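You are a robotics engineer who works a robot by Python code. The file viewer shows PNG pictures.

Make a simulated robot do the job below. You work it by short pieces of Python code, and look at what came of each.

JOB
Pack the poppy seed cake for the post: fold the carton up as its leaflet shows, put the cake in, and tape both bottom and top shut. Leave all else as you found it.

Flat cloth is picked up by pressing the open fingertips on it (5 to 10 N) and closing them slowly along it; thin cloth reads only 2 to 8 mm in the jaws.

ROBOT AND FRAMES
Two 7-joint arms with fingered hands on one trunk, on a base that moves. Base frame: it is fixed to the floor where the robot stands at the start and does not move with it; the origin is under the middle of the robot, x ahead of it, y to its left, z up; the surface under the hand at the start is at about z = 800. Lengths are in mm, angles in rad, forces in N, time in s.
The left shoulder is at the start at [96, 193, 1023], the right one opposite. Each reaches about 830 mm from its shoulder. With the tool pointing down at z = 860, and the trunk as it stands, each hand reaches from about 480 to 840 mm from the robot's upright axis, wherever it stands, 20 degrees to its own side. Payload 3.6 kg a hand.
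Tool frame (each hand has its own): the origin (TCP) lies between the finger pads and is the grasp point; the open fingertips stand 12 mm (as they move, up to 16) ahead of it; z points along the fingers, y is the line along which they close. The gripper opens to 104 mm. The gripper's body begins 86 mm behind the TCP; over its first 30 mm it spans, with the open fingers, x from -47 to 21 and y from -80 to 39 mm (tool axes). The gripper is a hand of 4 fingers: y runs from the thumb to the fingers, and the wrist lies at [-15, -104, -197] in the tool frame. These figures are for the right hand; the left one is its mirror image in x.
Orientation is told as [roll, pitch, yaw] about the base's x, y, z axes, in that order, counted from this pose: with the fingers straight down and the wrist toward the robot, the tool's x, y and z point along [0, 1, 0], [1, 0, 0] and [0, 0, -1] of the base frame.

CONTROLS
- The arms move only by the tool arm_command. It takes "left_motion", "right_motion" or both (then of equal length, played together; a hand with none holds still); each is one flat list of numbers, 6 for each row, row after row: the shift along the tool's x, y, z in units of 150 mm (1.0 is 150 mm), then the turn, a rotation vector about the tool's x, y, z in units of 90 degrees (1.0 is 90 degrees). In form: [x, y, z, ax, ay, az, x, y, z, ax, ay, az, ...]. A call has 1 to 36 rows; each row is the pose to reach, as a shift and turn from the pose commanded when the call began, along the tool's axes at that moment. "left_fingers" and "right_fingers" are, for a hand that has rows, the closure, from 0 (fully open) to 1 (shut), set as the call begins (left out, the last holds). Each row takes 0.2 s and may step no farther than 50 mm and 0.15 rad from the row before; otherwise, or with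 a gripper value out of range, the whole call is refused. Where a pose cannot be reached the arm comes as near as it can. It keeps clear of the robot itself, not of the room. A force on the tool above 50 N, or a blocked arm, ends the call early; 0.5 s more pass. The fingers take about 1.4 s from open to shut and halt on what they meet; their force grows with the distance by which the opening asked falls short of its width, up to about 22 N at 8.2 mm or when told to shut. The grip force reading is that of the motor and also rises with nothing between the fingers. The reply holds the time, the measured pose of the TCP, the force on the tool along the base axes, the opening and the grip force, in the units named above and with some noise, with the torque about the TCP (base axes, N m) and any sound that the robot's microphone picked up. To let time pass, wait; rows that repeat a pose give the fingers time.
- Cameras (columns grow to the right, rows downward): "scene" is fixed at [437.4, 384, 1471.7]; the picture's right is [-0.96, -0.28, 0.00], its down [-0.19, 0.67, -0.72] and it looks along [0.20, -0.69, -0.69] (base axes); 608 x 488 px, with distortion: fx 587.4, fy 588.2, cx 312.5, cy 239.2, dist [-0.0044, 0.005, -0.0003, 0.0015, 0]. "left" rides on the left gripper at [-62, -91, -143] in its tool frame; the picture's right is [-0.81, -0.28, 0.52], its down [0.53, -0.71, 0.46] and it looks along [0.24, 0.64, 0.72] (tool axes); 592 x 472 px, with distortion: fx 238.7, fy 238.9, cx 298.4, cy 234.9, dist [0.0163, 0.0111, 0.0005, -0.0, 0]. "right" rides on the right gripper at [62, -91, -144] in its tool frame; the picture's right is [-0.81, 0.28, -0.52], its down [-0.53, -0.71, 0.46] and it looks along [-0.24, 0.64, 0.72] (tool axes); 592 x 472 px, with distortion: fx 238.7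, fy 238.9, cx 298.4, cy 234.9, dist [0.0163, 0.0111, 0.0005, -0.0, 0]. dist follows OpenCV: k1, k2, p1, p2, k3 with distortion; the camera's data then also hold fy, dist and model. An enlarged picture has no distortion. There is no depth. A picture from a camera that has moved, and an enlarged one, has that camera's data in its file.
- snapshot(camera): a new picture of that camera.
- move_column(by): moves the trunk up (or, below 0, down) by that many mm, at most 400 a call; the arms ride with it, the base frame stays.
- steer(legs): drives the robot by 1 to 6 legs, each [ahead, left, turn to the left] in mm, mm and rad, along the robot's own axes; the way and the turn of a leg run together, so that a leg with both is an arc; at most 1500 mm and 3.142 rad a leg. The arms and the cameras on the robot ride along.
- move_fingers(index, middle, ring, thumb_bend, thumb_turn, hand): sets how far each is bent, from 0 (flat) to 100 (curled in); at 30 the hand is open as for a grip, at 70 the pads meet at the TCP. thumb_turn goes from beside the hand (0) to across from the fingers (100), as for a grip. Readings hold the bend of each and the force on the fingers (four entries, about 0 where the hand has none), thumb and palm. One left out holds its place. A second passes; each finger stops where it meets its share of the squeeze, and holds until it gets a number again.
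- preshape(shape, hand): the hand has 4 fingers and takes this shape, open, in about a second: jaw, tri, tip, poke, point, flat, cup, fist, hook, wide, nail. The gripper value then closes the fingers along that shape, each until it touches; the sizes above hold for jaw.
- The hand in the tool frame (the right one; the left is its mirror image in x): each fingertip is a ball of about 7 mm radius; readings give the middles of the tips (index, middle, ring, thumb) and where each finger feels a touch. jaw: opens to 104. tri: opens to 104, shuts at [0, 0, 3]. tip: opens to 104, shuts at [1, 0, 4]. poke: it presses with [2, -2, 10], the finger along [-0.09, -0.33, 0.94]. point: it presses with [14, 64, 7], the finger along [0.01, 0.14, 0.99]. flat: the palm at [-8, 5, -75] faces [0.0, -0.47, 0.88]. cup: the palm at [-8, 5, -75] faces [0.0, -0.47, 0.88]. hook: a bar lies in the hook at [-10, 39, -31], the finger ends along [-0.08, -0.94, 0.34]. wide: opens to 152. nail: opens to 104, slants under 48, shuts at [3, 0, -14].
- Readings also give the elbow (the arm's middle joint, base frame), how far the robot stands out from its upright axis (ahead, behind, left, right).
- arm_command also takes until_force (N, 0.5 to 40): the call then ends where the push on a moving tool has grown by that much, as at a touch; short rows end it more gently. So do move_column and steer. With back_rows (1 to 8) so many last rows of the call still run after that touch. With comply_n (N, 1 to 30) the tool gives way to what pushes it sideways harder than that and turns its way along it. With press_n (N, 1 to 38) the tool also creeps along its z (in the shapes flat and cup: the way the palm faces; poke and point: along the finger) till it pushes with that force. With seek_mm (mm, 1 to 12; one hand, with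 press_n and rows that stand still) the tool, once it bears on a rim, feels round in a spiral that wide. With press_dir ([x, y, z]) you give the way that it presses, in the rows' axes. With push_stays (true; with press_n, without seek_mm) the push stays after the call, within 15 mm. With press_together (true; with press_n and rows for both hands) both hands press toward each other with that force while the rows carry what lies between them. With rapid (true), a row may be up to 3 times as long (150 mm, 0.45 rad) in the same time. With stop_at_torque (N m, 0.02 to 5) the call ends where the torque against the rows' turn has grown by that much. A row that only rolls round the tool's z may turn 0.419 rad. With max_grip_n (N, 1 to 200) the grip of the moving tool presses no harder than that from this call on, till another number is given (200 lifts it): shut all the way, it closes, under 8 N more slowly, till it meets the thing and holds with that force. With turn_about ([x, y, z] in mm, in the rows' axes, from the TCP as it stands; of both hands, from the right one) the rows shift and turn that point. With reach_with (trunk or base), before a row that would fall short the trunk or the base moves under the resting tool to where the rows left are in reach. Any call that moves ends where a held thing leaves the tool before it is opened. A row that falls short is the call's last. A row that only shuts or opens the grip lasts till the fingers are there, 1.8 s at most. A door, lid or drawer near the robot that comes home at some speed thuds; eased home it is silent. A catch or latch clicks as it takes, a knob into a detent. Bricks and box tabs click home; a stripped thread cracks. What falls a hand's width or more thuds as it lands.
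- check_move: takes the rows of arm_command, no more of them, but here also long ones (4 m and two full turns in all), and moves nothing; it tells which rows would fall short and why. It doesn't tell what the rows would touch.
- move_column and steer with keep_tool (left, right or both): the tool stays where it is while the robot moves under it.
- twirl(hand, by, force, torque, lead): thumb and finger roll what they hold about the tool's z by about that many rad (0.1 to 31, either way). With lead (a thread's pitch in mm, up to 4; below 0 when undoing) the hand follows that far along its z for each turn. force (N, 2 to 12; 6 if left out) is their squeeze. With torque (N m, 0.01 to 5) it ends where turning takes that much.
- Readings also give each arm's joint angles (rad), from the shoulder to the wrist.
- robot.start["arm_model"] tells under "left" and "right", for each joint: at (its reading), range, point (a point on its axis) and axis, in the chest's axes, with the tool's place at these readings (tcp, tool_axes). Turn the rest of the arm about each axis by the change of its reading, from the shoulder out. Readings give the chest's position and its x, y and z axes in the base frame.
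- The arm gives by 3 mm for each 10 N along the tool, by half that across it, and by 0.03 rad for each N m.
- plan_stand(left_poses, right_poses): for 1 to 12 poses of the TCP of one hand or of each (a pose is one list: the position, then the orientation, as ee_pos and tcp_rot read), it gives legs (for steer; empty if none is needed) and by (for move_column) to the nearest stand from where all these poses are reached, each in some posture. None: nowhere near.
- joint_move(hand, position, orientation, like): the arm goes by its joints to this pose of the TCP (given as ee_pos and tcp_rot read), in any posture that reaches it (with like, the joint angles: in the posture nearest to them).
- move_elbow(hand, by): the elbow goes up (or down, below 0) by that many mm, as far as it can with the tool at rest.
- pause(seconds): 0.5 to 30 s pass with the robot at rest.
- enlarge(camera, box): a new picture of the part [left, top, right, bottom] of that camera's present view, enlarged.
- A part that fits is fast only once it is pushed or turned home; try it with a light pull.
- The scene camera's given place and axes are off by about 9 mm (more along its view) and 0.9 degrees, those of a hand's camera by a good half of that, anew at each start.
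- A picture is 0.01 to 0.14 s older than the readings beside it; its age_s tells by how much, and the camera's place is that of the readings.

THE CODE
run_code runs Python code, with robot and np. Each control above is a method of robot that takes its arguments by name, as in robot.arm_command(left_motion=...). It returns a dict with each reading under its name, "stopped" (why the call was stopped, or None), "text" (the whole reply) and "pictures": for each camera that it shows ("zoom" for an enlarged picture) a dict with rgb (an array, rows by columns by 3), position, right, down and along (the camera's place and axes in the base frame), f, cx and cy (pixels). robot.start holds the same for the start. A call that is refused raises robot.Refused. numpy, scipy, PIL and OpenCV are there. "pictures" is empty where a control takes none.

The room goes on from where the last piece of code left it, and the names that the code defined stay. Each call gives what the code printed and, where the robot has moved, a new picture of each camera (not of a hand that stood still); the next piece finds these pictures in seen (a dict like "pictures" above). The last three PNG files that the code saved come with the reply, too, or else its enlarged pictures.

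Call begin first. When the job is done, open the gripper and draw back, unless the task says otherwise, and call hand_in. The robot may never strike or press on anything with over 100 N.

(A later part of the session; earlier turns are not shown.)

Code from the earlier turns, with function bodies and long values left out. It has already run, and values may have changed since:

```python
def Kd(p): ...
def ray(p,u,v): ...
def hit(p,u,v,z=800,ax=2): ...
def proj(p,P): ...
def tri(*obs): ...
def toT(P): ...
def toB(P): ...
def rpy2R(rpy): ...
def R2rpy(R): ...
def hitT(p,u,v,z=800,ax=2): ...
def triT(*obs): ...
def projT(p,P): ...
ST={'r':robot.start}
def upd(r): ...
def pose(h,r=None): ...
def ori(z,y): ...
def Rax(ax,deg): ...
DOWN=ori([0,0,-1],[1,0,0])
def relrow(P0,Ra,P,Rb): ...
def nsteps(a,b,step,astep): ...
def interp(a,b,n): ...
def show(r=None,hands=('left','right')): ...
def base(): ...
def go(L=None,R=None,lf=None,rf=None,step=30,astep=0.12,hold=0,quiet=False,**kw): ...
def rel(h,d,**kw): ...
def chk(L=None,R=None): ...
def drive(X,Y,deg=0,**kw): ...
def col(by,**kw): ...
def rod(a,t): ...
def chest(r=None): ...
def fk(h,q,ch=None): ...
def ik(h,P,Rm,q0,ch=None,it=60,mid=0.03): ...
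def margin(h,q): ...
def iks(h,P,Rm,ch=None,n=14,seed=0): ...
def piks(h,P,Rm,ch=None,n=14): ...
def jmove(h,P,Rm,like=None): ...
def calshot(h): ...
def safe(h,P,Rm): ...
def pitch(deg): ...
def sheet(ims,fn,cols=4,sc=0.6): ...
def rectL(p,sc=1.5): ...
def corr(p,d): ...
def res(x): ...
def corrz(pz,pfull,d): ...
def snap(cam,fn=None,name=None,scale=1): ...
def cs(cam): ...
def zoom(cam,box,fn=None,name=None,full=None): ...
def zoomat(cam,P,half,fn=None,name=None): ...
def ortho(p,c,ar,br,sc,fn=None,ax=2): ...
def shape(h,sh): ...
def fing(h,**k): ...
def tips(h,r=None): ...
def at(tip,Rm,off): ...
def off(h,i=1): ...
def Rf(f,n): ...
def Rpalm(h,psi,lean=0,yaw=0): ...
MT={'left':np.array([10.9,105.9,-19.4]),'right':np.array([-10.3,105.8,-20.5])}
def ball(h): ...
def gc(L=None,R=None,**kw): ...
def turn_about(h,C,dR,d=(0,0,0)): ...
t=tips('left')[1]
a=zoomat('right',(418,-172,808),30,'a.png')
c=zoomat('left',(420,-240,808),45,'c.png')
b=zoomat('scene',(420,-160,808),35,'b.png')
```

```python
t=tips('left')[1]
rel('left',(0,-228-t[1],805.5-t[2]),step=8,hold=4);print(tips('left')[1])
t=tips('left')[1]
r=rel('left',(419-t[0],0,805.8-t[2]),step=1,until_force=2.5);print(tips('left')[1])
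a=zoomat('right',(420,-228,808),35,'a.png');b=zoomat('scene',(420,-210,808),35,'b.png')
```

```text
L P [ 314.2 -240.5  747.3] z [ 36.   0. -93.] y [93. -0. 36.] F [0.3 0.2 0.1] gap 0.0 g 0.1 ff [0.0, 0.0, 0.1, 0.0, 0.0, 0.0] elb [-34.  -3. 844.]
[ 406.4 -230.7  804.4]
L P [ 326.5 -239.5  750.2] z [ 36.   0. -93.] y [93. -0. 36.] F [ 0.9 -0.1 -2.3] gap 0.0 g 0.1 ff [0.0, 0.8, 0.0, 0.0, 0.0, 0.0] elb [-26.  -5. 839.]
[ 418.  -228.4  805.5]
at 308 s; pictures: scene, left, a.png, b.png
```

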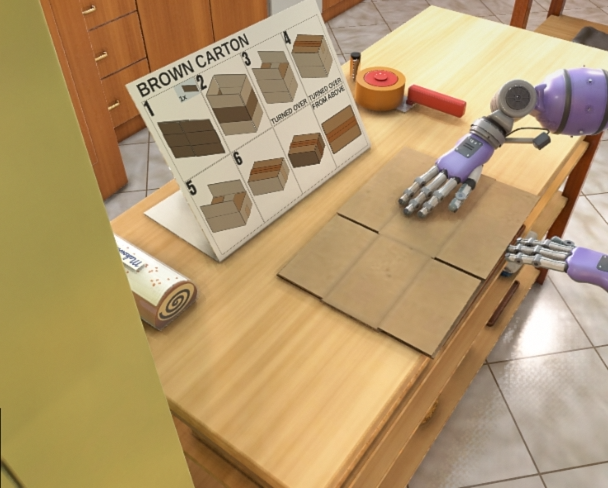

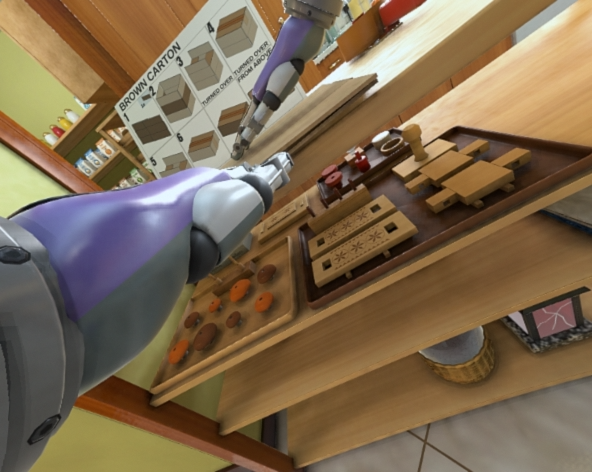

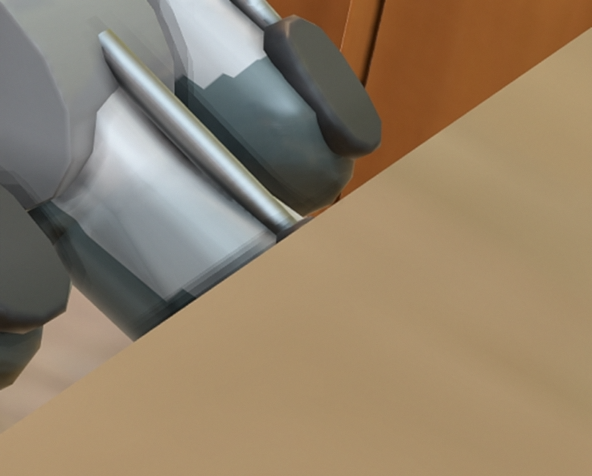

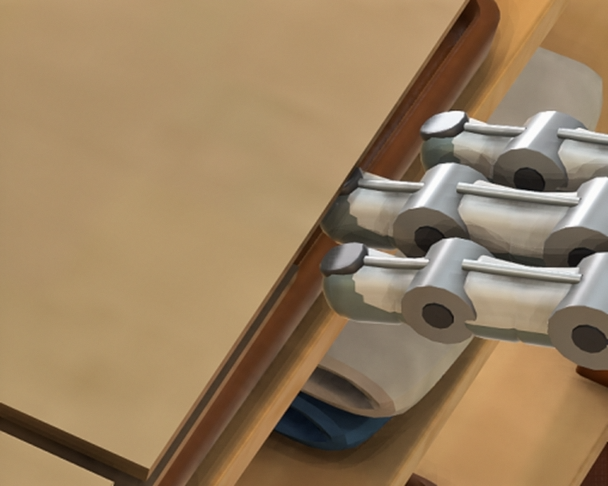

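```python
P,R=pose('left')
r=go(L=[(P+[1,0,4],None),(P+[4,0,8],None),(P+[22,0,9],None)],step=1.5,hold=2,until_force=9);print(tips('left')[:3].ravel());show(hands=('right',))
b=zoomat('scene',(440,-210,808),60,'b.png')
```

```text
L P [ 348.8 -238.7  756.8] z [ 36.   0. -93.] y [93. -0. 36.] F [-2.2  0.2 -1.8] gap 0.0 g 0.0 ff [0.0, 2.8, 0.0, 0.0, 0.0, 0.0] elb [ -4.  -8. 842.]
[ 428.7 -250.2  814.7  440.7 -228.   812.7  431.1 -206.5  814.6]
R P [ 557.1 -291.7  774. ] z [  8.  24. -97.] y [26. 93. 25.] F [ 1.7 -0.2  2.9] gap 95.9 g 0.1 ff [0.1, 2.9, 0.1, 0.0, 0.0, 0.0] elb [ 271. -569.  966.]
at 313 s; pictures: scene, right, left, b.png
```

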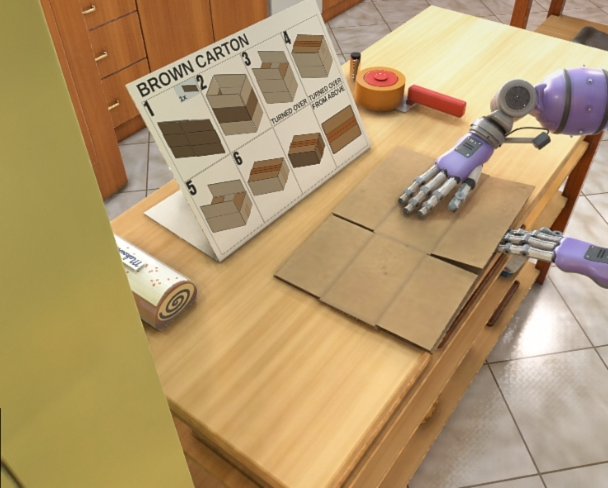

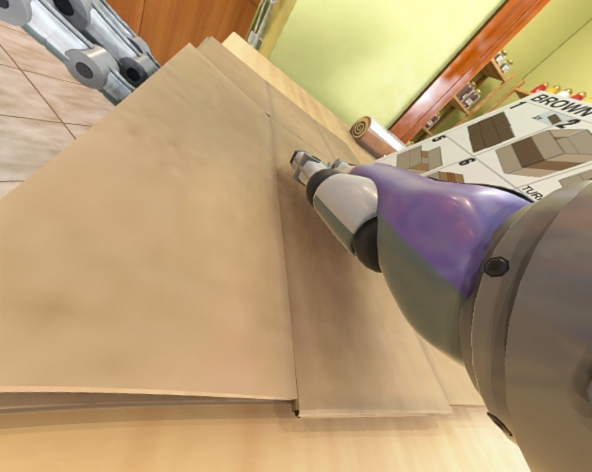

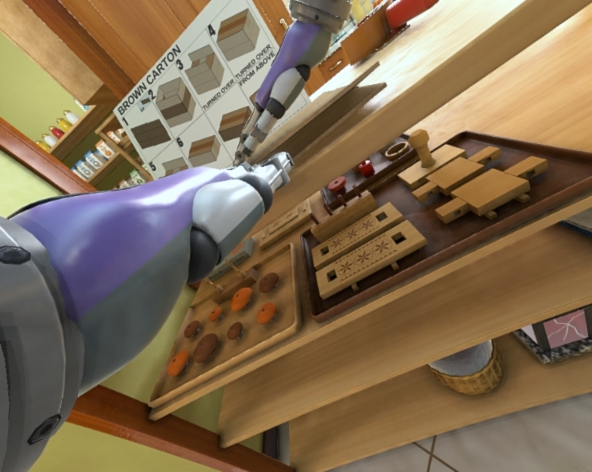

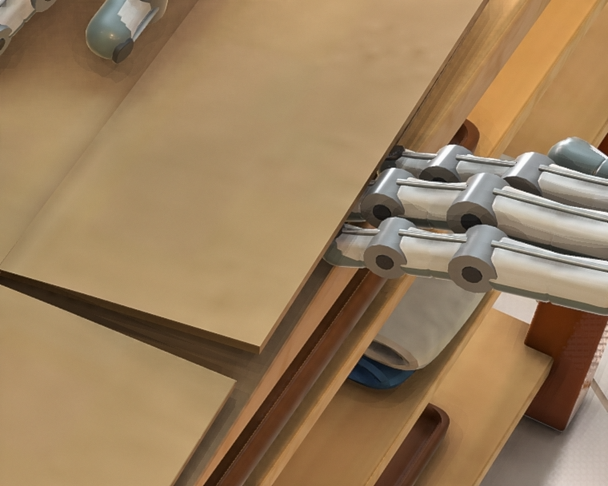

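```python
r=upd(robot.arm_command(right_motion=[0,0,0,0,0,0]*8,press_n=14,push_stays=True));show(r)
t=tips('left')[1];RLn=pitch(26)
w=[(at(t+[3,0,4],RLn,MT['left']),RLn),(at(t+[32,0,4],RLn,MT['left']),RLn)]
r=gc(L=w,step=2,astep=0.02,hold=2,until_force=9);print(tips('left')[:3].ravel());show(hands=('right',))
b=zoomat('scene',(450,-210,808),70,'b.png')
```

```text
L P [ 347.9 -238.3  757. ] z [ 36.  -0. -93.] y [93. -0. 36.] F [-2.1 -0.3 -2.3] gap 0.0 g 0.1 ff [0.1, 3.1, 0.0, 0.1, 0.1, 0.0] elb [ -4.  -8. 842.]
R P [ 557.3 -290.9  767. ] z [  9.  27. -96.] y [26. 92. 28.] F [ 2.5  2.3 13.6] gap 0.0 g 0.1 ff [4.4, 6.8, 1.8, 0.0, 0.0, 0.0] elb [ 269. -566.  962.]
L P [ 384.6 -239.7  752.9] z [ 44.   0. -90.] y [90.  0. 44.] F [-0.   0.1 -2.5] gap 0.0 g 0.1 ff [0.1, 0.0, 3.1, 0.1, 0.0, 0.0] elb [ 10. -16. 842.]
[ 460.7 -251.6  818.2  471.5 -228.8  817.2  461.7 -207.8  816.4]
R P [ 557.1 -291.5  769.2] z [  9.  27. -96.] y [26. 92. 29.] F [ 1.3  1.5 13.6] gap 0.0 g 0.1 ff [3.8, 9.1, 0.9, 0.1, 0.1, 0.1] elb [ 270. -566.  965.]
at 320 s; pictures: scene, right, left, b.png
```

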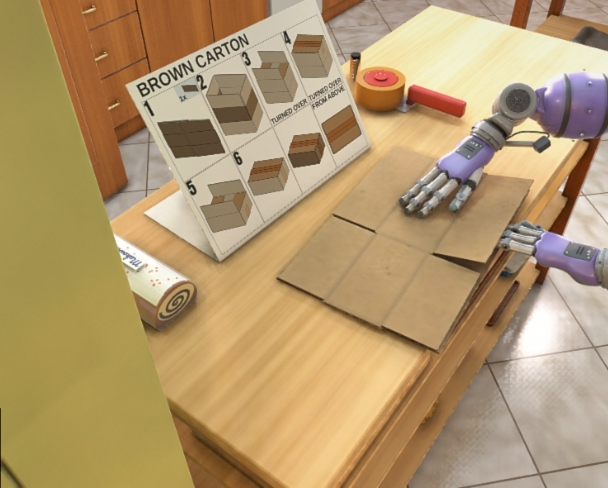

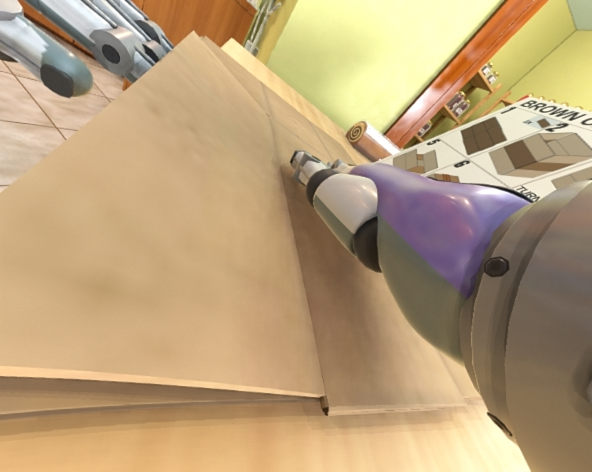

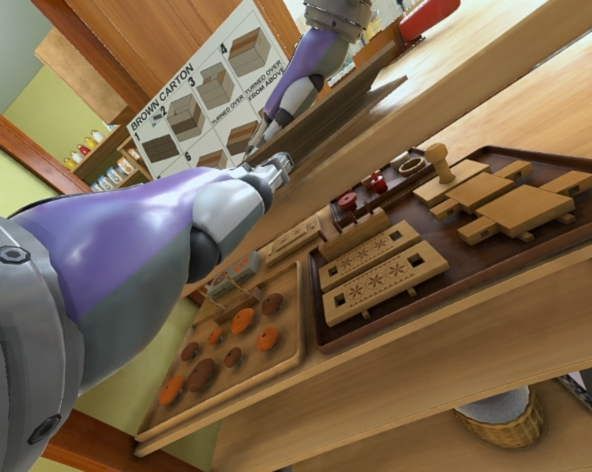

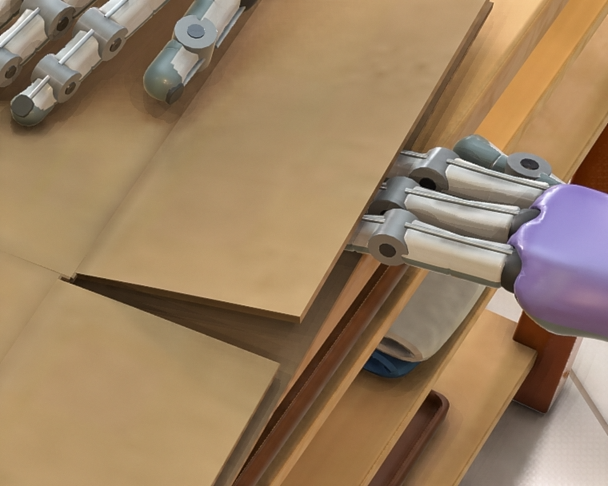

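```python
P,R=pose('left')
r=gc(L=[(P+[2,30,0],None),(P+[4,54,-2],None)],step=3,hold=2,until_force=9);print(tips('left')[:3].ravel());show(hands=('right',))
p=snap('scene');ortho(p,811,(380,800),(-450,100),1.8,'a.png')
b=zoomat('scene',(450,-190,808),70,'b.png')
```

```text
L P [ 390.1 -185.5  750.5] z [ 45.   0. -90.] y [90. -0. 45.] F [-1.9 -0.7 -2.4] gap 96.4 g 0.1 ff [2.4, 0.2, 0.4, 0.1, 0.0, 0.0] elb [  2.  29. 854.]
[ 465.  -198.6  812.8  475.7 -175.2  811.2  466.9 -153.2  816.5]
R P [ 557.1 -290.8  768.7] z [  9.  27. -96.] y [26. 92. 28.] F [ 3.4  4.3 13.6] gap 0.0 g 0.1 ff [2.0, 11.3, 0.1, 0.0, 0.1, 0.1] elb [ 267. -566.  963.]
at 325 s; pictures: scene, left, a.png, b.png
```

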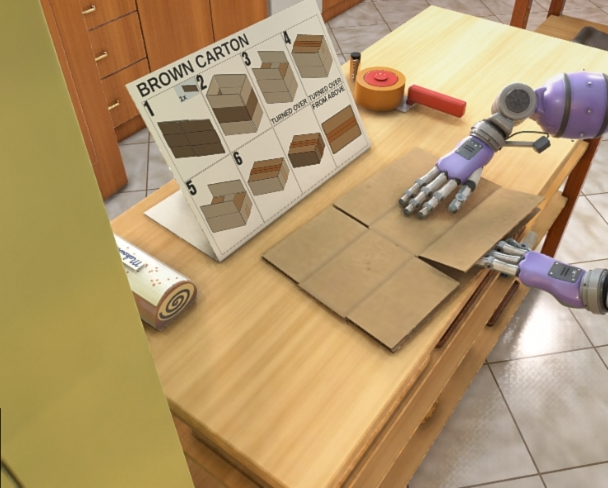

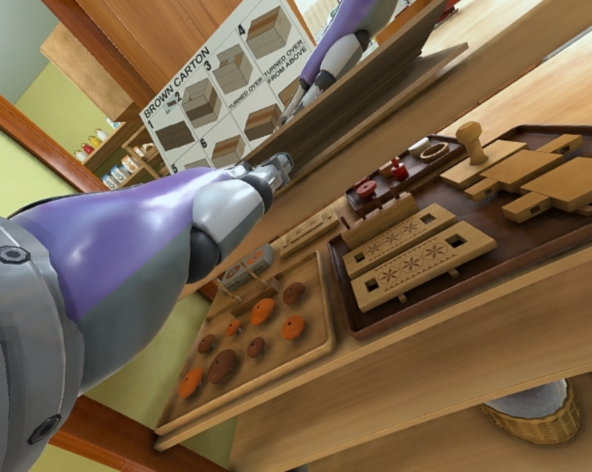

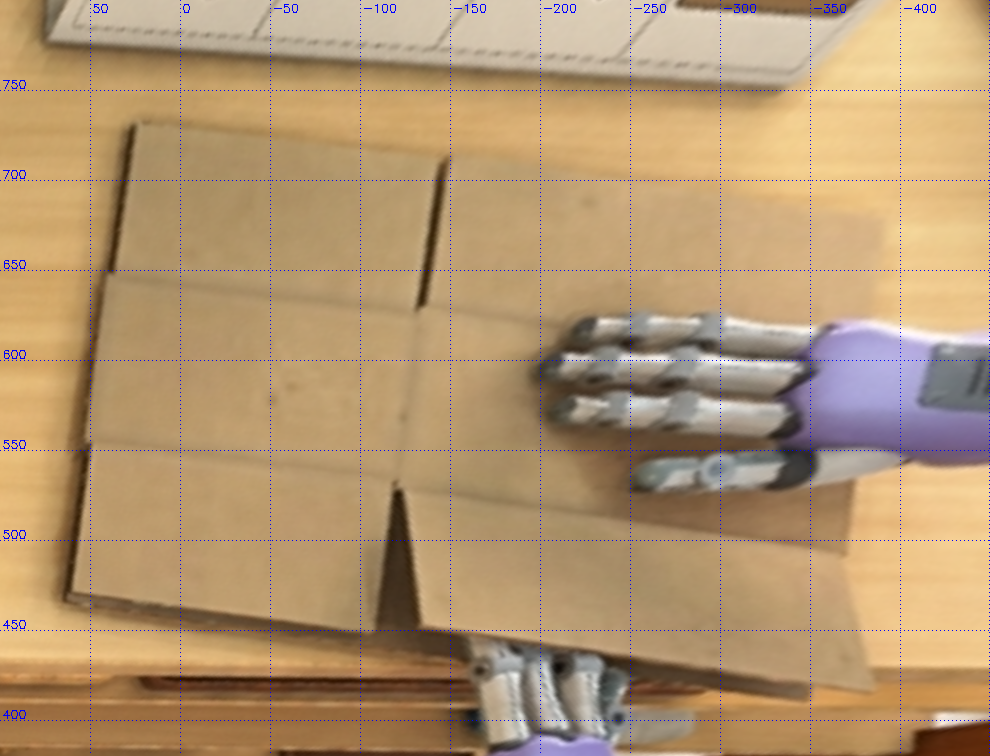

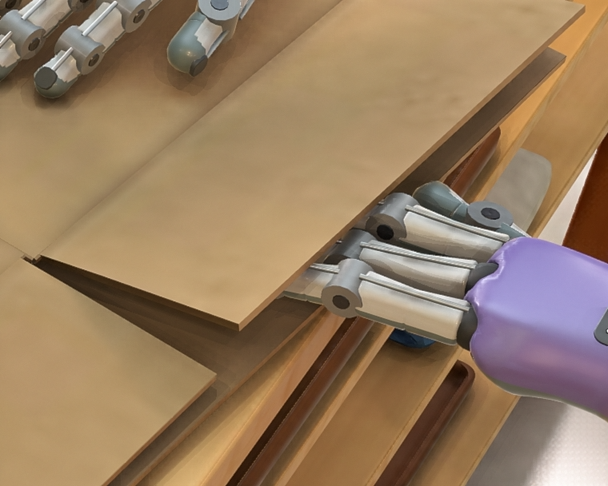

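```python
t=tips('left')[1];RLn=pitch(20)
r=gc(L=(at([t[0]+1,t[1]+3,809],RLn,MT['left']),RLn),step=2,astep=0.02,hold=3,until_force=12);print(tips('left')[:3].ravel())
r=rel('right',(0,-3,25),step=2,hold=1);show(hands=('left',))
r=rel('right',(0,-20,90),step=15,quiet=True)
b=zoomat('scene',(480,-190,808),110,'b.png');zoomat('left',(450,-280,820),80,'a.png');
```

```text
L P [ 383.2 -183.2  755.6] z [ 34.   0. -94.] y [94.  0. 34.] F [ 0.6 -1.3 -1.5] gap 0.1 g 0.0 ff [1.3, 4.4, 1.0, 0.0, 0.0, 0.0] elb [ 14.  32. 859.]
[ 466.  -194.3  809.8  476.1 -172.9  810.8  467.3 -150.9  809.9]
R P [ 556.2 -296.6  783.6] z [  7.  23. -97.] y [26. 94. 24.] F [ 1.1 -0.6  0.7] gap 0.0 g 0.1 ff [0.0, 0.8, 0.1, 0.0, 0.0, 0.0] elb [ 272. -574.  973.]
  off target right 11.8 mm 2.7 deg
L P [ 383.7 -183.   756. ] z [ 34.  -0. -94.] y [94.  0. 34.] F [-0.5 -0.6  1. ] gap 95.9 g 0.0 ff [0.0, 3.2, 0.1, 0.0, 0.1, 0.1] elb [ 16.  33. 861.]
at 333 s; pictures: scene, right, left, b.png, a.png
```

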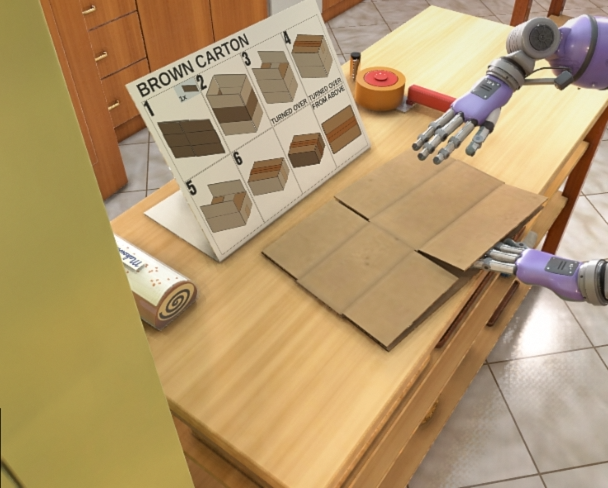

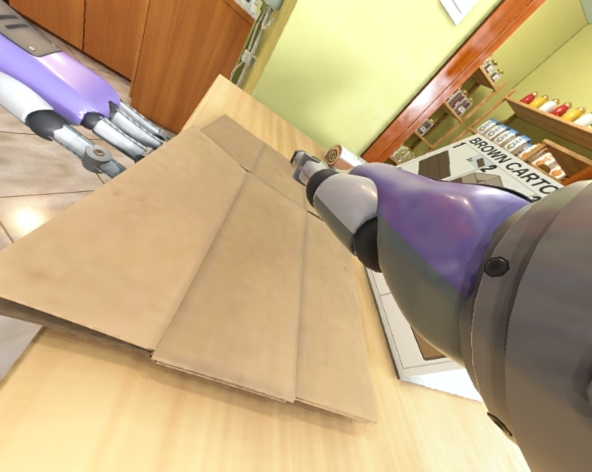

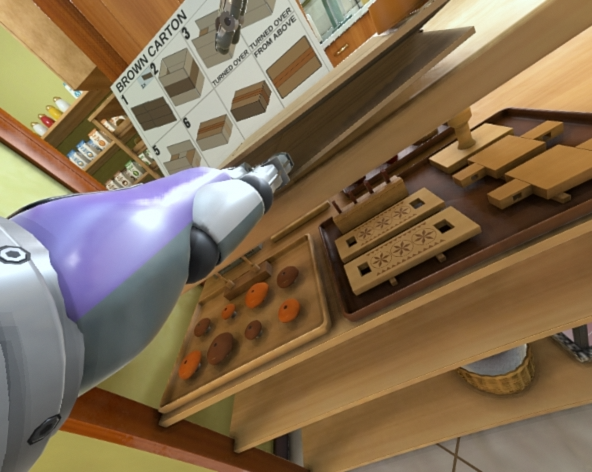

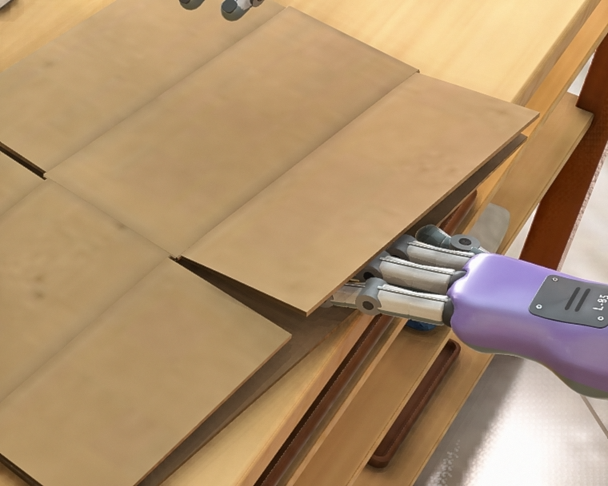

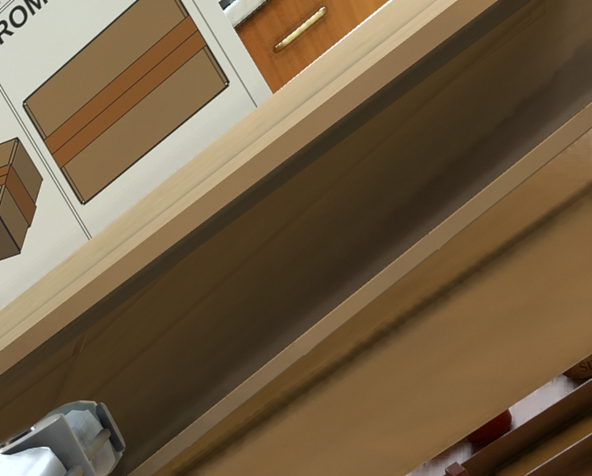

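```python
drive(-35,-290,24,keep_tool='both');show();print(ST['r']['left_joint angles'],ST['r']['right_joint angles'])
fing('right',index=30,middle=31,ring=31)
p=snap('scene');ortho(p,806,(380,800),(-450,100),1.8,'a.png')
RRs=Rax('z',-5)@DOWN;oj=np.array([-11,58.5,4.])
piks('right',at((722,-165,810),RRs,oj),RRs)
gc(R=[((600,-250,930),Rax('z',35)@DOWN),(at((725,-165,890),RRs,oj),RRs)]);print(tips('right'),tips('left')[1])
```

```text
base T [ -33.5 -288.7] heading rel 24.2 chest [  20.8 -266.9 1156. ] trunk [-379.0, 157.0] out [620.0, 265.0, 329.0, 546.0]
L P [ 382.6 -183.4  756.6] z [ 34.  -0. -94.] y [94.  1. 34.] F [-0.9  0.2 -0.3] gap 0.0 g 0.1 ff [0.2, 1.2, 0.0, 0.1, 0.1, 0.0] elb [ -2.  11. 850.]
R P [ 557.1 -315.8  875.5] z [  7.  23. -97.] y [25. 94. 24.] F [ 0.9 -0.8  0.5] gap 0.0 g 0.1 ff [0.1, 0.0, 0.0, 0.0, 0.1, 0.0] elb [ 312. -654. 1042.]
[0.728, 0.304, -1.044, 2.039, -0.318, -1.114, 0.794] [1.084, 1.178, -0.637, 1.752, 1.74, -0.829, -0.677]
right [1.96, 0.37, -1.81, 1.1, -2.23, 1.13, -1.63] m 0.63 elb [ 422. -394. 1100.] wr [ 559. -155. 1011.]
right [1.5, 0.26, -0.85, 1.1, 0.25, -1.4, 1.08] m 0.61 elb [ 382. -382.  990.] wr [ 559. -155. 1011.]
right [1.32, -0.02, -0.24, 1.1, -0.26, -1.39, 0.71] m 0.38 elb [ 333. -324.  950.] wr [ 559. -155. 1011.]
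right [1.31, -0.2, 0.07, 1.1, 2.61, 1.32, -2.61] m 0.2 elb [ 307. -283.  951.] wr [ 559. -155. 1011.]
R P [ 667.3 -150.7  892.4] z [  -0.   -0. -100.] y [100.  -9.  -0.] F [-0.5  0.1 -0.5] gap 45.5 g 0.1 ff [0.0, 0.0, 0.1, 0.0, 0.1, 0.0] elb [ 404. -392. 1039.]
[[ 726.4 -150.1  889.6]
 [ 724.6 -165.9  888.6]
 [ 722.8 -184.6  892.1]
 [ 727.3 -115.5  939.8]] [ 476.  -172.9  812.6]
at 342 s; pictures: scene, right, a.png
```

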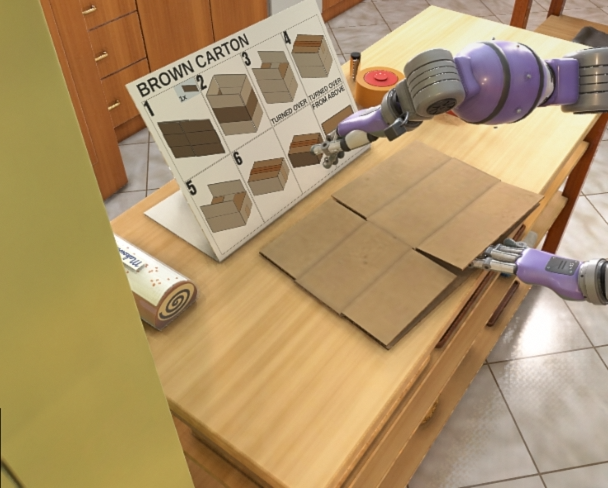

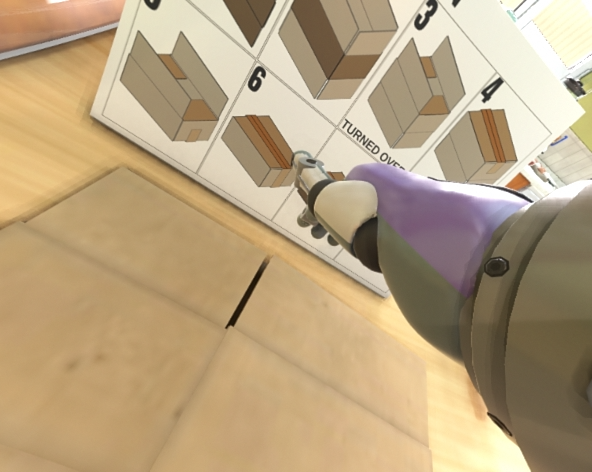

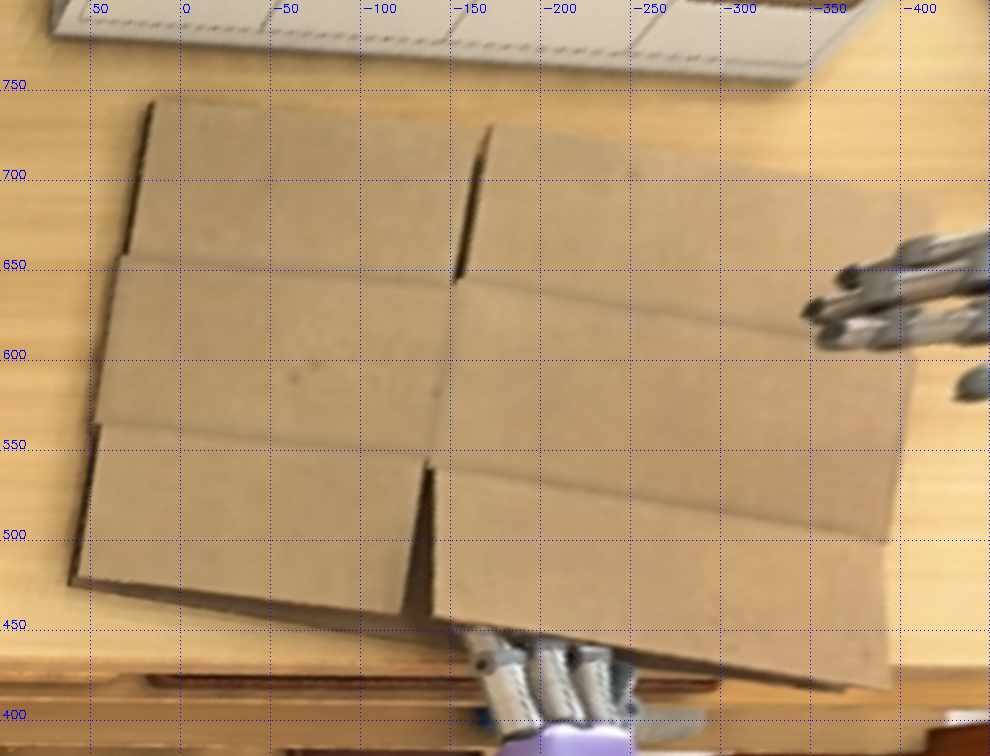

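```python
RRs=Rax('z',-9)@DOWN
gc(R=(at((727,-178,830),RRs,oj),RRs),step=12,quiet=True)
r=rel('right',(0,0,-24),step=2,until_force=2);print(tips('right')[:3].ravel())
r=rel('right',(-9,1.5,0.5),step=1.5,hold=1);print(tips('right')[:3].ravel())
fing('left',thumb_bend=0,thumb_turn=0);upd(robot.pause(seconds=1));print(tips('left'))
t=tips('left')[1];RLn=pitch(24)
r=gc(L=[(at([t[0]+3,t[1]+1,812.5],RLn,MT['left']),RLn),(at([t[0]+40,t[1]+3,812.5],RLn,MT['left']),RLn)],step=2.5,astep=0.02,hold=2,until_force=10);print(tips('left')[:3].ravel());show(hands=('right',))
b=zoomat('scene',(520,-190,808),130,'b.png')
```

```text
R P [ 670.3 -156.8  816.4] z [   0.    0. -100.] y [ 99. -15.   0.] F [-1.1 -0.7 -0.4] gap 44.6 g 0.0 ff [0.0, 0.1, 0.1, 0.0, 0.0, 0.1] elb [ 393. -386. 1006.]
STOPPED: stopped in row 11 (right hand): the force on the tool changed by as much as was asked; the commanded pose now lies on the row's line, as far along as the tool got
  off target right 6.4 mm 0.0 deg
[ 732.5 -160.5  815.   726.6 -175.6  812.6  723.6 -194.2  816. ]
R P [ 660.9 -155.3  816.3] z [   0.    0. -100.] y [ 99. -15.   0.] F [-0.5  0.6  0.3] gap 44.5 g 0.0 ff [0.0, 0.0, 0.0, 0.0, 0.0, 0.0] elb [ 389. -389. 1001.]
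[ 723.  -157.4  814.7  717.1 -174.1  812.5  714.2 -192.6  815.9]
[[ 466.  -194.2  814.9]
 [ 476.  -170.9  811.1]
 [ 466.6 -150.3  811.3]
 [ 314.5 -291.7  825.6]]
L P [ 428.4 -179.7  750.6] z [ 41.  -0. -91.] y [91. -0. 41.] F [-4.  -0.2 -1.7] gap 168.9 g 2.8 ff [0.0, 5.5, 0.4, 0.0, 0.0, 0.0] elb [ 19.   5. 850.]
[ 507.  -191.5  815.2  517.1 -170.1  812.2  508.2 -146.7  812.2]
R P [ 662.9 -154.8  817.8] z [   1.    0. -100.] y [ 99. -15.   1.] F [5.  0.8 2.9] gap 45.4 g 2.8 ff [4.9, 0.1, 0.1, 0.1, 0.0, 0.0] elb [ 387. -389. 1004.]
at 355 s; pictures: scene, right, left, b.png
```

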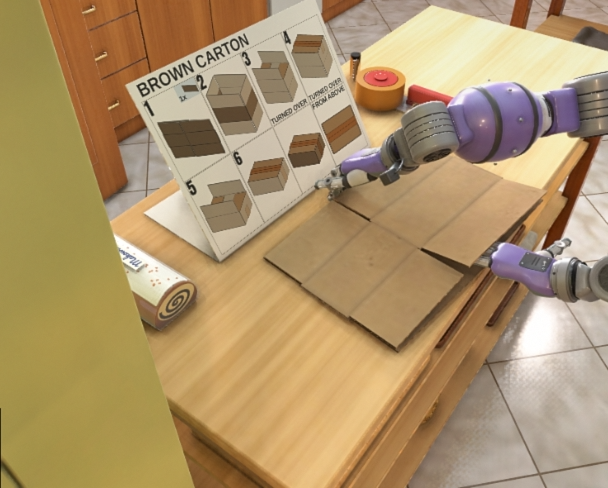

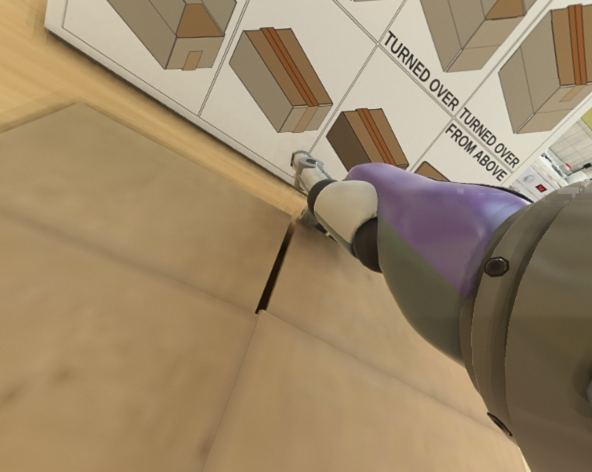

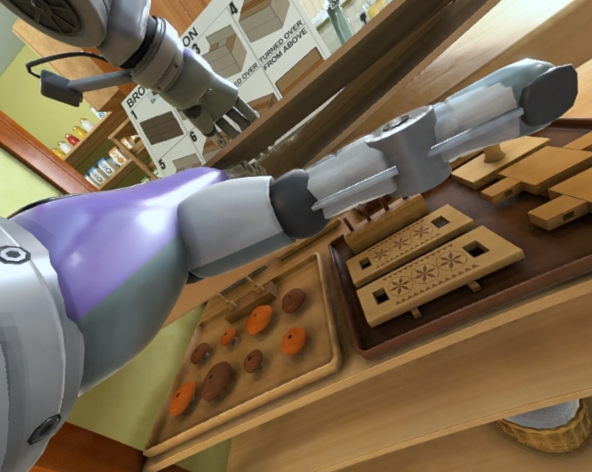

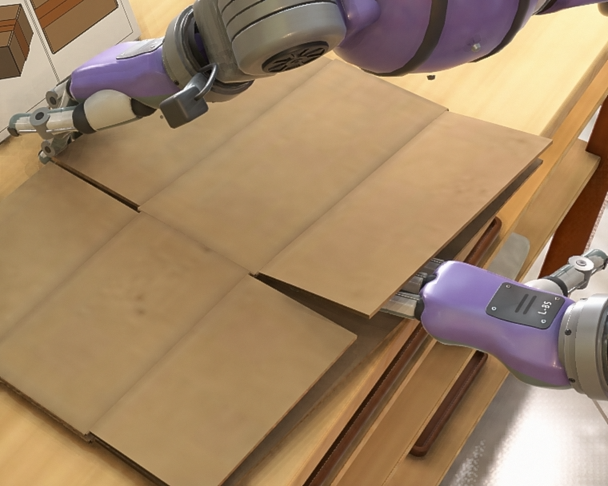

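```python
r=rel('left',(42,2,0),step=2,hold=2,until_force=9);print(tips('left')[:3].ravel());show(hands=('right',))
b=zoomat('scene',(520,-190,808),130,'b.png');p=snap('scene');ortho(p,803,(380,800),(-450,100),1.8,'a.png');
```

```text
L P [ 468.7 -177.6  751.9] z [ 42.   0. -91.] y [91.  0. 42.] F [-5.3  0.2 -0.5] gap 168.9 g 5.7 ff [0.2, 8.4, 1.4, 0.0, 0.0, 0.6] elb [ 53.  -2. 859.]
[ 546.2 -189.4  817.6  557.2 -166.3  815.8  547.8 -145.9  816.6]
R P [ 663.  -154.7  819. ] z [   1.    0. -100.] y [ 99. -15.   1.] F [6.6 2.4 3.8] gap 48.0 g 3.8 ff [7.7, 0.0, 0.1, 0.1, 0.0, 0.0] elb [ 389. -390. 1002.]
at 360 s; pictures: scene, left, b.png, a.png
```

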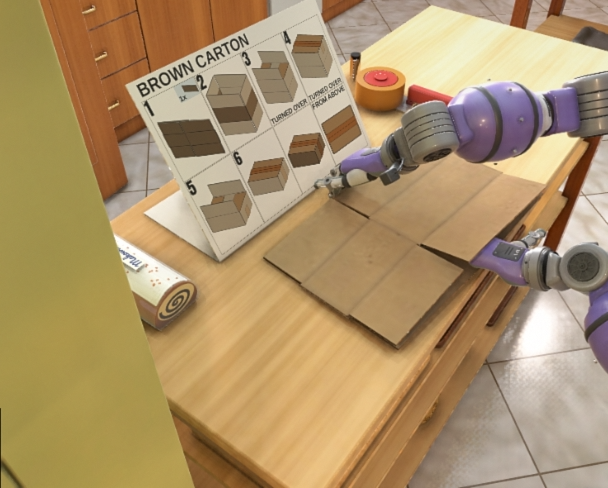

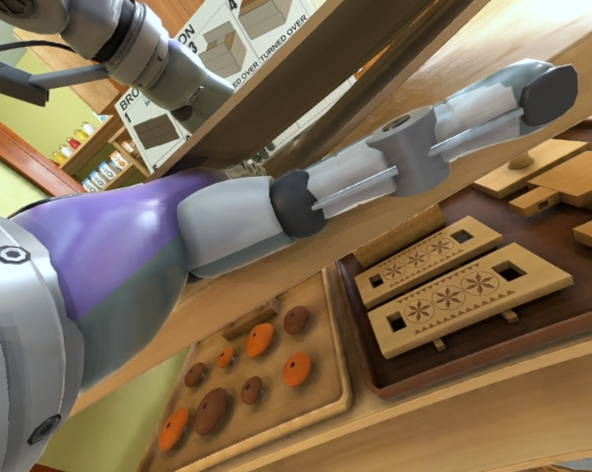

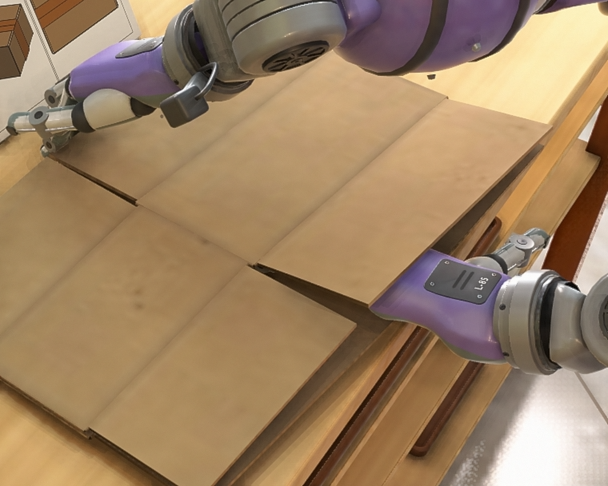

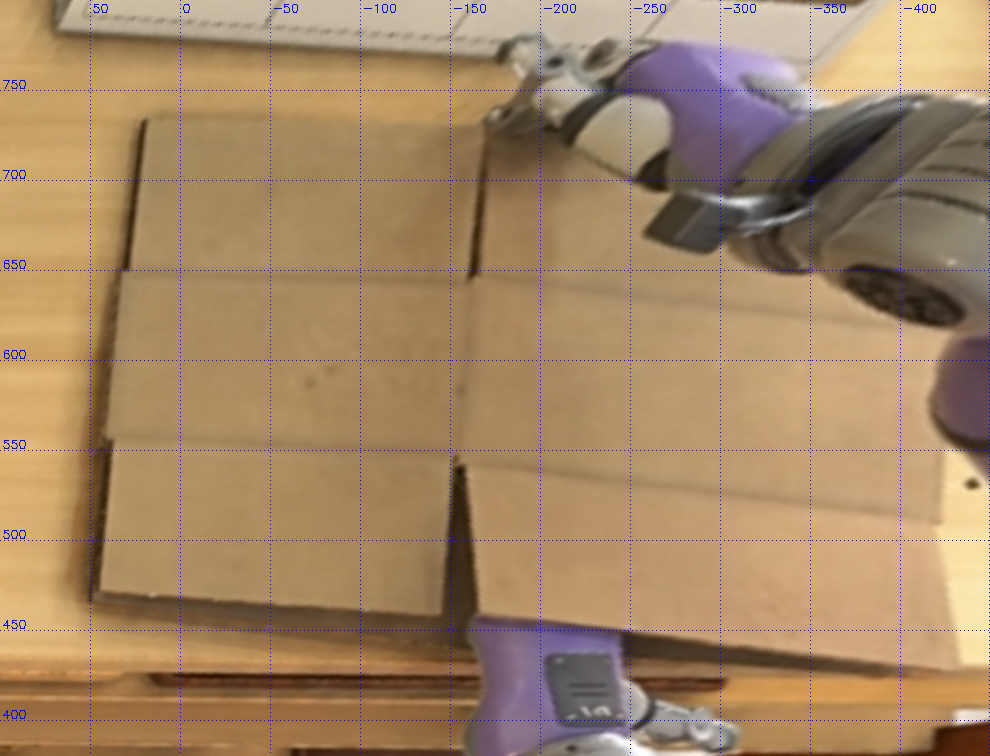

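```python
P,R=pose('right')
go(R=[(P+[8,-1,2],None),(P+[10,-3,80],None),(P+[-20,-60,130],None)],step=10,quiet=True)
t=tips('left')[1];RLn=pitch(13)
r=gc(L=(at([t[0],t[1],808],RLn,MT['left']),RLn),step=2,astep=0.02,hold=3,until_force=14);print(tips('left')[:3].ravel())
def press(h,n,d=(0,0,-1),rows=6,stay=True,**kw):
    P,R=pose(h);dd=R.T@np.array(d,float)
    r=upd(robot.arm_command(**{h+'_motion':[0,0,0,0,0,0]*rows},press_n=n,push_stays=stay,press_dir=[float(x) for x in dd],**kw));show(r,(h,));return r
press('left',10)
print(tips('left')[:3].ravel())
b=zoomat('scene',(520,-190,808),150,'b.png');zoomat('left',(450,-280,820),110,'a.png');
```

```text
L P [ 460.7 -177.2  764.6] z [ 23.  -0. -97.] y [97. -0. 23.] F [-0.1 -0.5 -0.7] gap 169.0 g 2.5 ff [0.1, 1.9, 0.7, 0.1, 0.0, 1.9] elb [ 84.   1. 873.]
[ 550.  -189.3  813.2  560.6 -166.5  809.7  550.5 -144.1  809.9]
L P [ 461.4 -176.7  758.5] z [ 25.  -0. -97.] y [97. -0. 25.] F [-0.4 -1.3  6.6] gap 169.3 g 4.6 ff [0.7, 4.3, 2.6, 0.1, 0.0, 1.1] elb [ 79.   3. 869.]
[ 550.6 -189.4  809.1  561.3 -165.1  809.4  552.4 -144.   808.7]
at 369 s; pictures: scene, right, left, b.png, a.png
```

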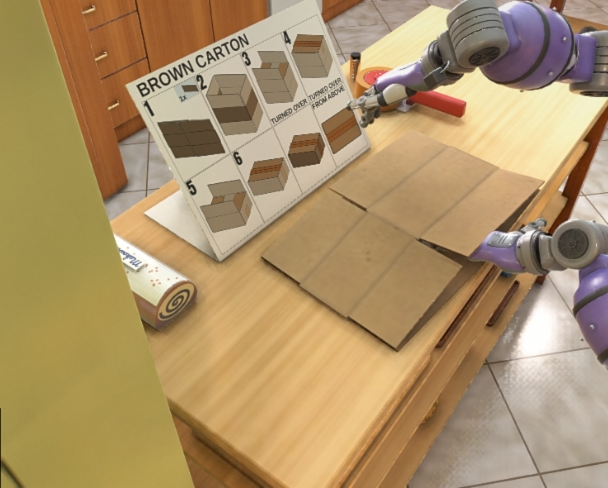

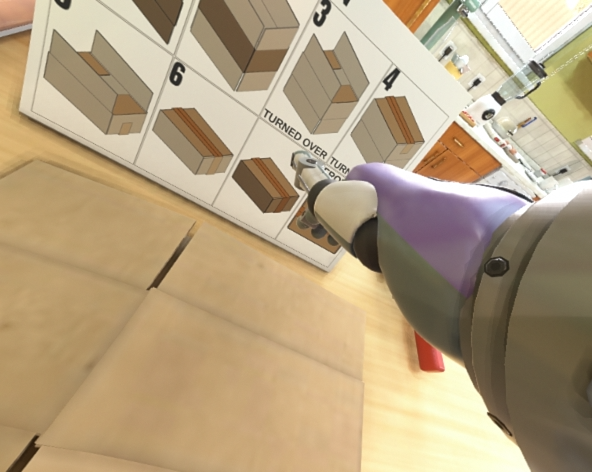

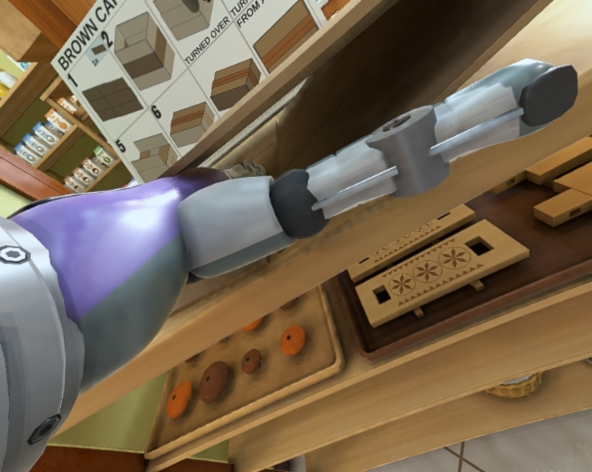

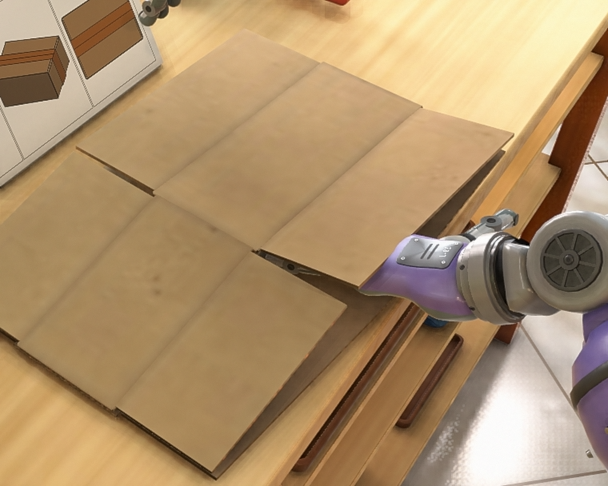

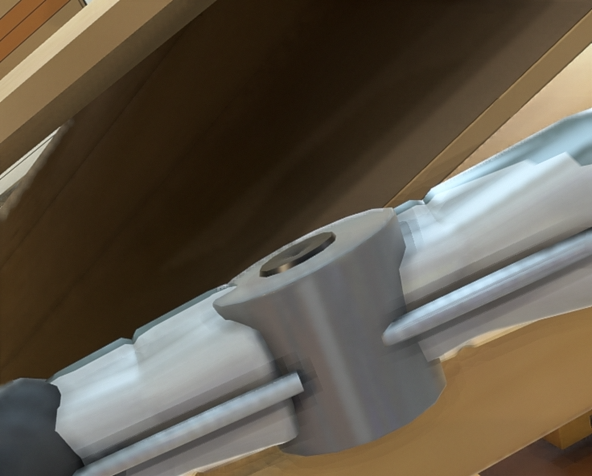

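```python
pr=cs('right')
print('fold far',triT((b,322,61),(pr,361,382)),'crease far',triT((b,153,194),(pr,150,288)),'crease near',triT((b,256,250),(pr,36,437)))
print('left fold',hitT(b,115,411,806),hitT(b,16,342,806),'fold near',hitT(b,422,106,840))
shape('right','flat')
for tp,ps,ln in [((560,-365,815),30,50),((570,-330,880),30,30),((585,-215,945),40,0),((595,-120,925),50,-25)]:
    Rm=Rpalm('right',ps,ln,-6);print(tp);piks('right',at(tp,Rm,MT['right']),Rm)
```

```text
fold far (array([ 603.1, -370.9,  854.9]), [0.7, 0.7]) crease far (array([ 632.4, -127.6,  849.9]), [0.6, 0.6]) crease near (array([ 533.5, -116. ,  850.8]), [1.5, 1.5])
left fold [551.8  46.7 806. ] [649.5  34.8 806. ] fold near [ 506.4 -381.   840. ]
(560, -365, 815)
right [0.98, 1.57, -1.28, 1.95, -2.02, -0.57, -0.29] m 0.56 elb [ 260. -712. 1124.] wr [ 400. -563.  919.]
right [0.31, 0.27, 0.61, 1.95, 1.55, -1.14, 1.71] m 0.56 elb [ 120. -541.  850.] wr [ 400. -563.  919.]
right [-0.06, 0.94, 0.25, 1.95, -0.74, 0.39, -1.88] m 0.56 elb [ 153. -700.  982.] wr [ 400. -563.  919.]
right [0.25, 0.35, 0.56, 1.95, -1.53, 1.03, -1.43] m 0.56 elb [ 116. -568.  861.] wr [ 400. -563.  919.]
(570, -330, 880)
right [0.45, 0.65, 0.31, 2.23, 1.1, -1.13, 2.37] m 0.29 elb [ 205. -611.  902.] wr [ 415. -479. 1051.]
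right [0.16, 1.78, -0.12, 2.23, -0.18, -0.19, -1.94] m 0.29 elb [ 285. -695. 1194.] wr [ 415. -479. 1051.]
right [0.06, 2.0, -0.16, 2.23, -0.89, -0.32, -1.11] m 0.29 elb [ 306. -663. 1247.] wr [ 415. -479. 1051.]
right [0.44, 0.69, 0.29, 2.23, -2.04, 1.1, -0.75] m 0.29 elb [ 206. -619.  908.] wr [ 415. -479. 1051.]
(585, -215, 945)
right [1.89, 0.85, -1.32, 2.13, -2.37, 1.39, 0.07] m 0.38 elb [ 408. -540. 1106.] wr [ 404. -254. 1148.]
right [2.36, 0.84, -1.88, 2.13, 0.86, -1.15, -2.83] m 0.17 elb [ 406. -539. 1198.] wr [ 404. -253. 1148.]
right [1.17, 0.25, -0.34, 2.13, 0.26, -1.86, 2.43] m 0.15 elb [ 330. -415.  919.] wr [ 404. -254. 1148.]
right [1.08, -0.39, 0.08, 2.13, 2.85, 1.85, -1.43] m 0.01 elb [ 231. -257.  916.] wr [ 404. -253. 1148.]
(595, -120, 925)
right [2.23, 0.25, -1.88, 1.64, -2.24, 1.45, 0.08] m 0.56 elb [ 416. -357. 1179.] wr [ 389.  -79. 1102.]
right [1.32, -0.03, -0.7, 1.64, -0.18, -1.84, 2.28] m 0.17 elb [ 322. -312.  945.] wr [ 389.  -79. 1102.]
right [1.13, -0.35, -0.35, 1.64, 2.54, 1.68, -1.24] m 0.05 elb [ 239. -251.  925.] wr [ 389.  -79. 1102.]
right [2.39, 0.18, -2.08, 1.64, 1.04, -1.3, -2.96] m 0.05 elb [ 404. -342. 1222.] wr [ 389.  -79. 1102.]
at 370 s; pictures: scene, right
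```

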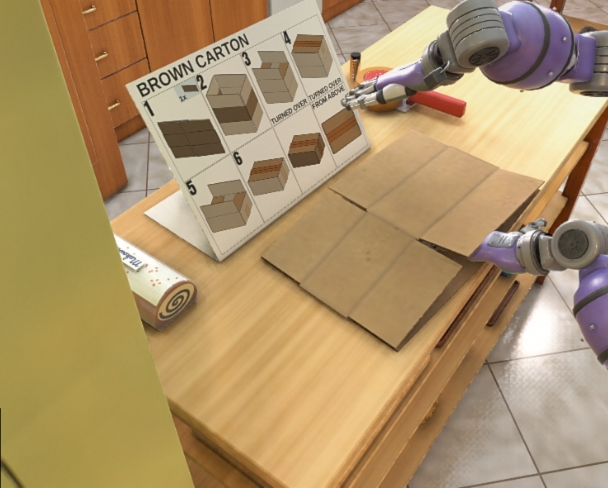

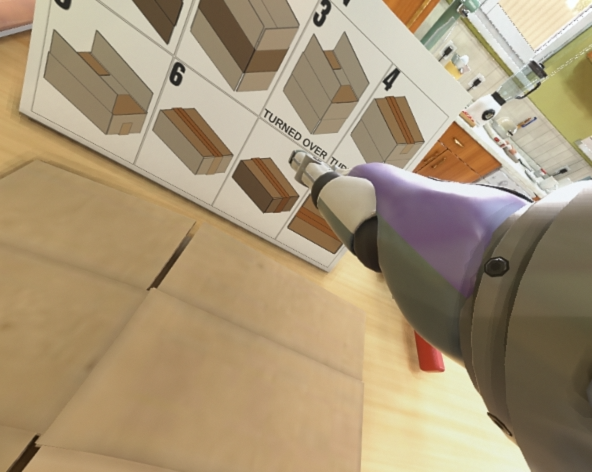

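```python
O=np.array([600.6,40.7,800]);ya=-6.8
ea=Rax('z',ya)@[0,-1,0];eb=Rax('z',ya)@[1,0,0];ez=np.array([0,0,1.])
def cpt(a,b,z): return O+a*ea+b*eb+z*ez
RRd=Rax('z',90+ya)@pitch(12)
w=[((560,-480,960),Rax('z',40)@pitch(5)),(at(cpt(450,-8,110),RRd,MT['right']),RRd),(at(cpt(445,-8,16),RRd,MT['right']),RRd)]
piks('right',*w[-1])
gc(R=w);print(ST['r']['right_joint angles'])
gc(R=(at(cpt(385,-8,16),RRd,MT['right']),RRd),step=6,until_force=4);print(tips('right'))
press('left',15)
```

```text
right [1.4, 1.47, -1.49, 1.42, -0.44, 0.85, 1.32] m 1.08 elb [ 284. -697. 1109.] wr [ 516. -641.  945.]
right [0.42, 1.31, -0.25, 1.42, -0.85, 0.99, 1.56] m 1.01 elb [ 255. -701. 1056.] wr [ 516. -641.  945.]
right [0.41, 0.96, 0.21, 1.42, 1.8, -1.33, -1.39] m 0.68 elb [ 229. -669.  970.] wr [ 516. -641.  945.]
right [-0.6, 2.16, -0.19, 1.42, -2.4, -0.95, -2.59] m 0.4 elb [ 372. -607. 1194.] wr [ 516. -641.  945.]
R P [ 517.7 -498.1  774.3] z [  3.  20. -98.] y [12. 97. 21.] F [ 0.2  0.3 -0.2] gap 0.2 g 0.1 ff [0.0, 0.0, 0.0, 0.0, 0.1, 0.0] elb [ 278. -698. 1101.]
[1.134, 1.47, -1.18, 1.421, 2.641, -0.871, -1.778]
R P [ 524.  -437.9  774.4] z [  3.  20. -98.] y [12. 97. 21.] F [ 0.1 -1.4 -0.2] gap 0.2 g 0.1 ff [0.0, 0.5, 0.1, 0.1, 0.1, 0.0] elb [ 294. -687. 1086.]
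[[ 522.8 -348.9  816.2]
 [ 545.7 -340.3  814.7]
 [ 565.8 -353.1  817.7]
 [ 489.4 -388.5  832.1]]
L P [ 463.2 -176.7  754.4] z [ 29.   0. -96.] y [96. -0. 29.] F [-0.4 -0.   4. ] gap 169.1 g 3.3 ff [0.4, 2.8, 1.7, 0.0, 0.0, 0.2] elb [ 70.  -0. 865.]
STOPPED: stopped in row 6 (left hand): the held thing left the tool; the commanded pose is now the measured one
at 379 s; pictures: scene, right, left
```

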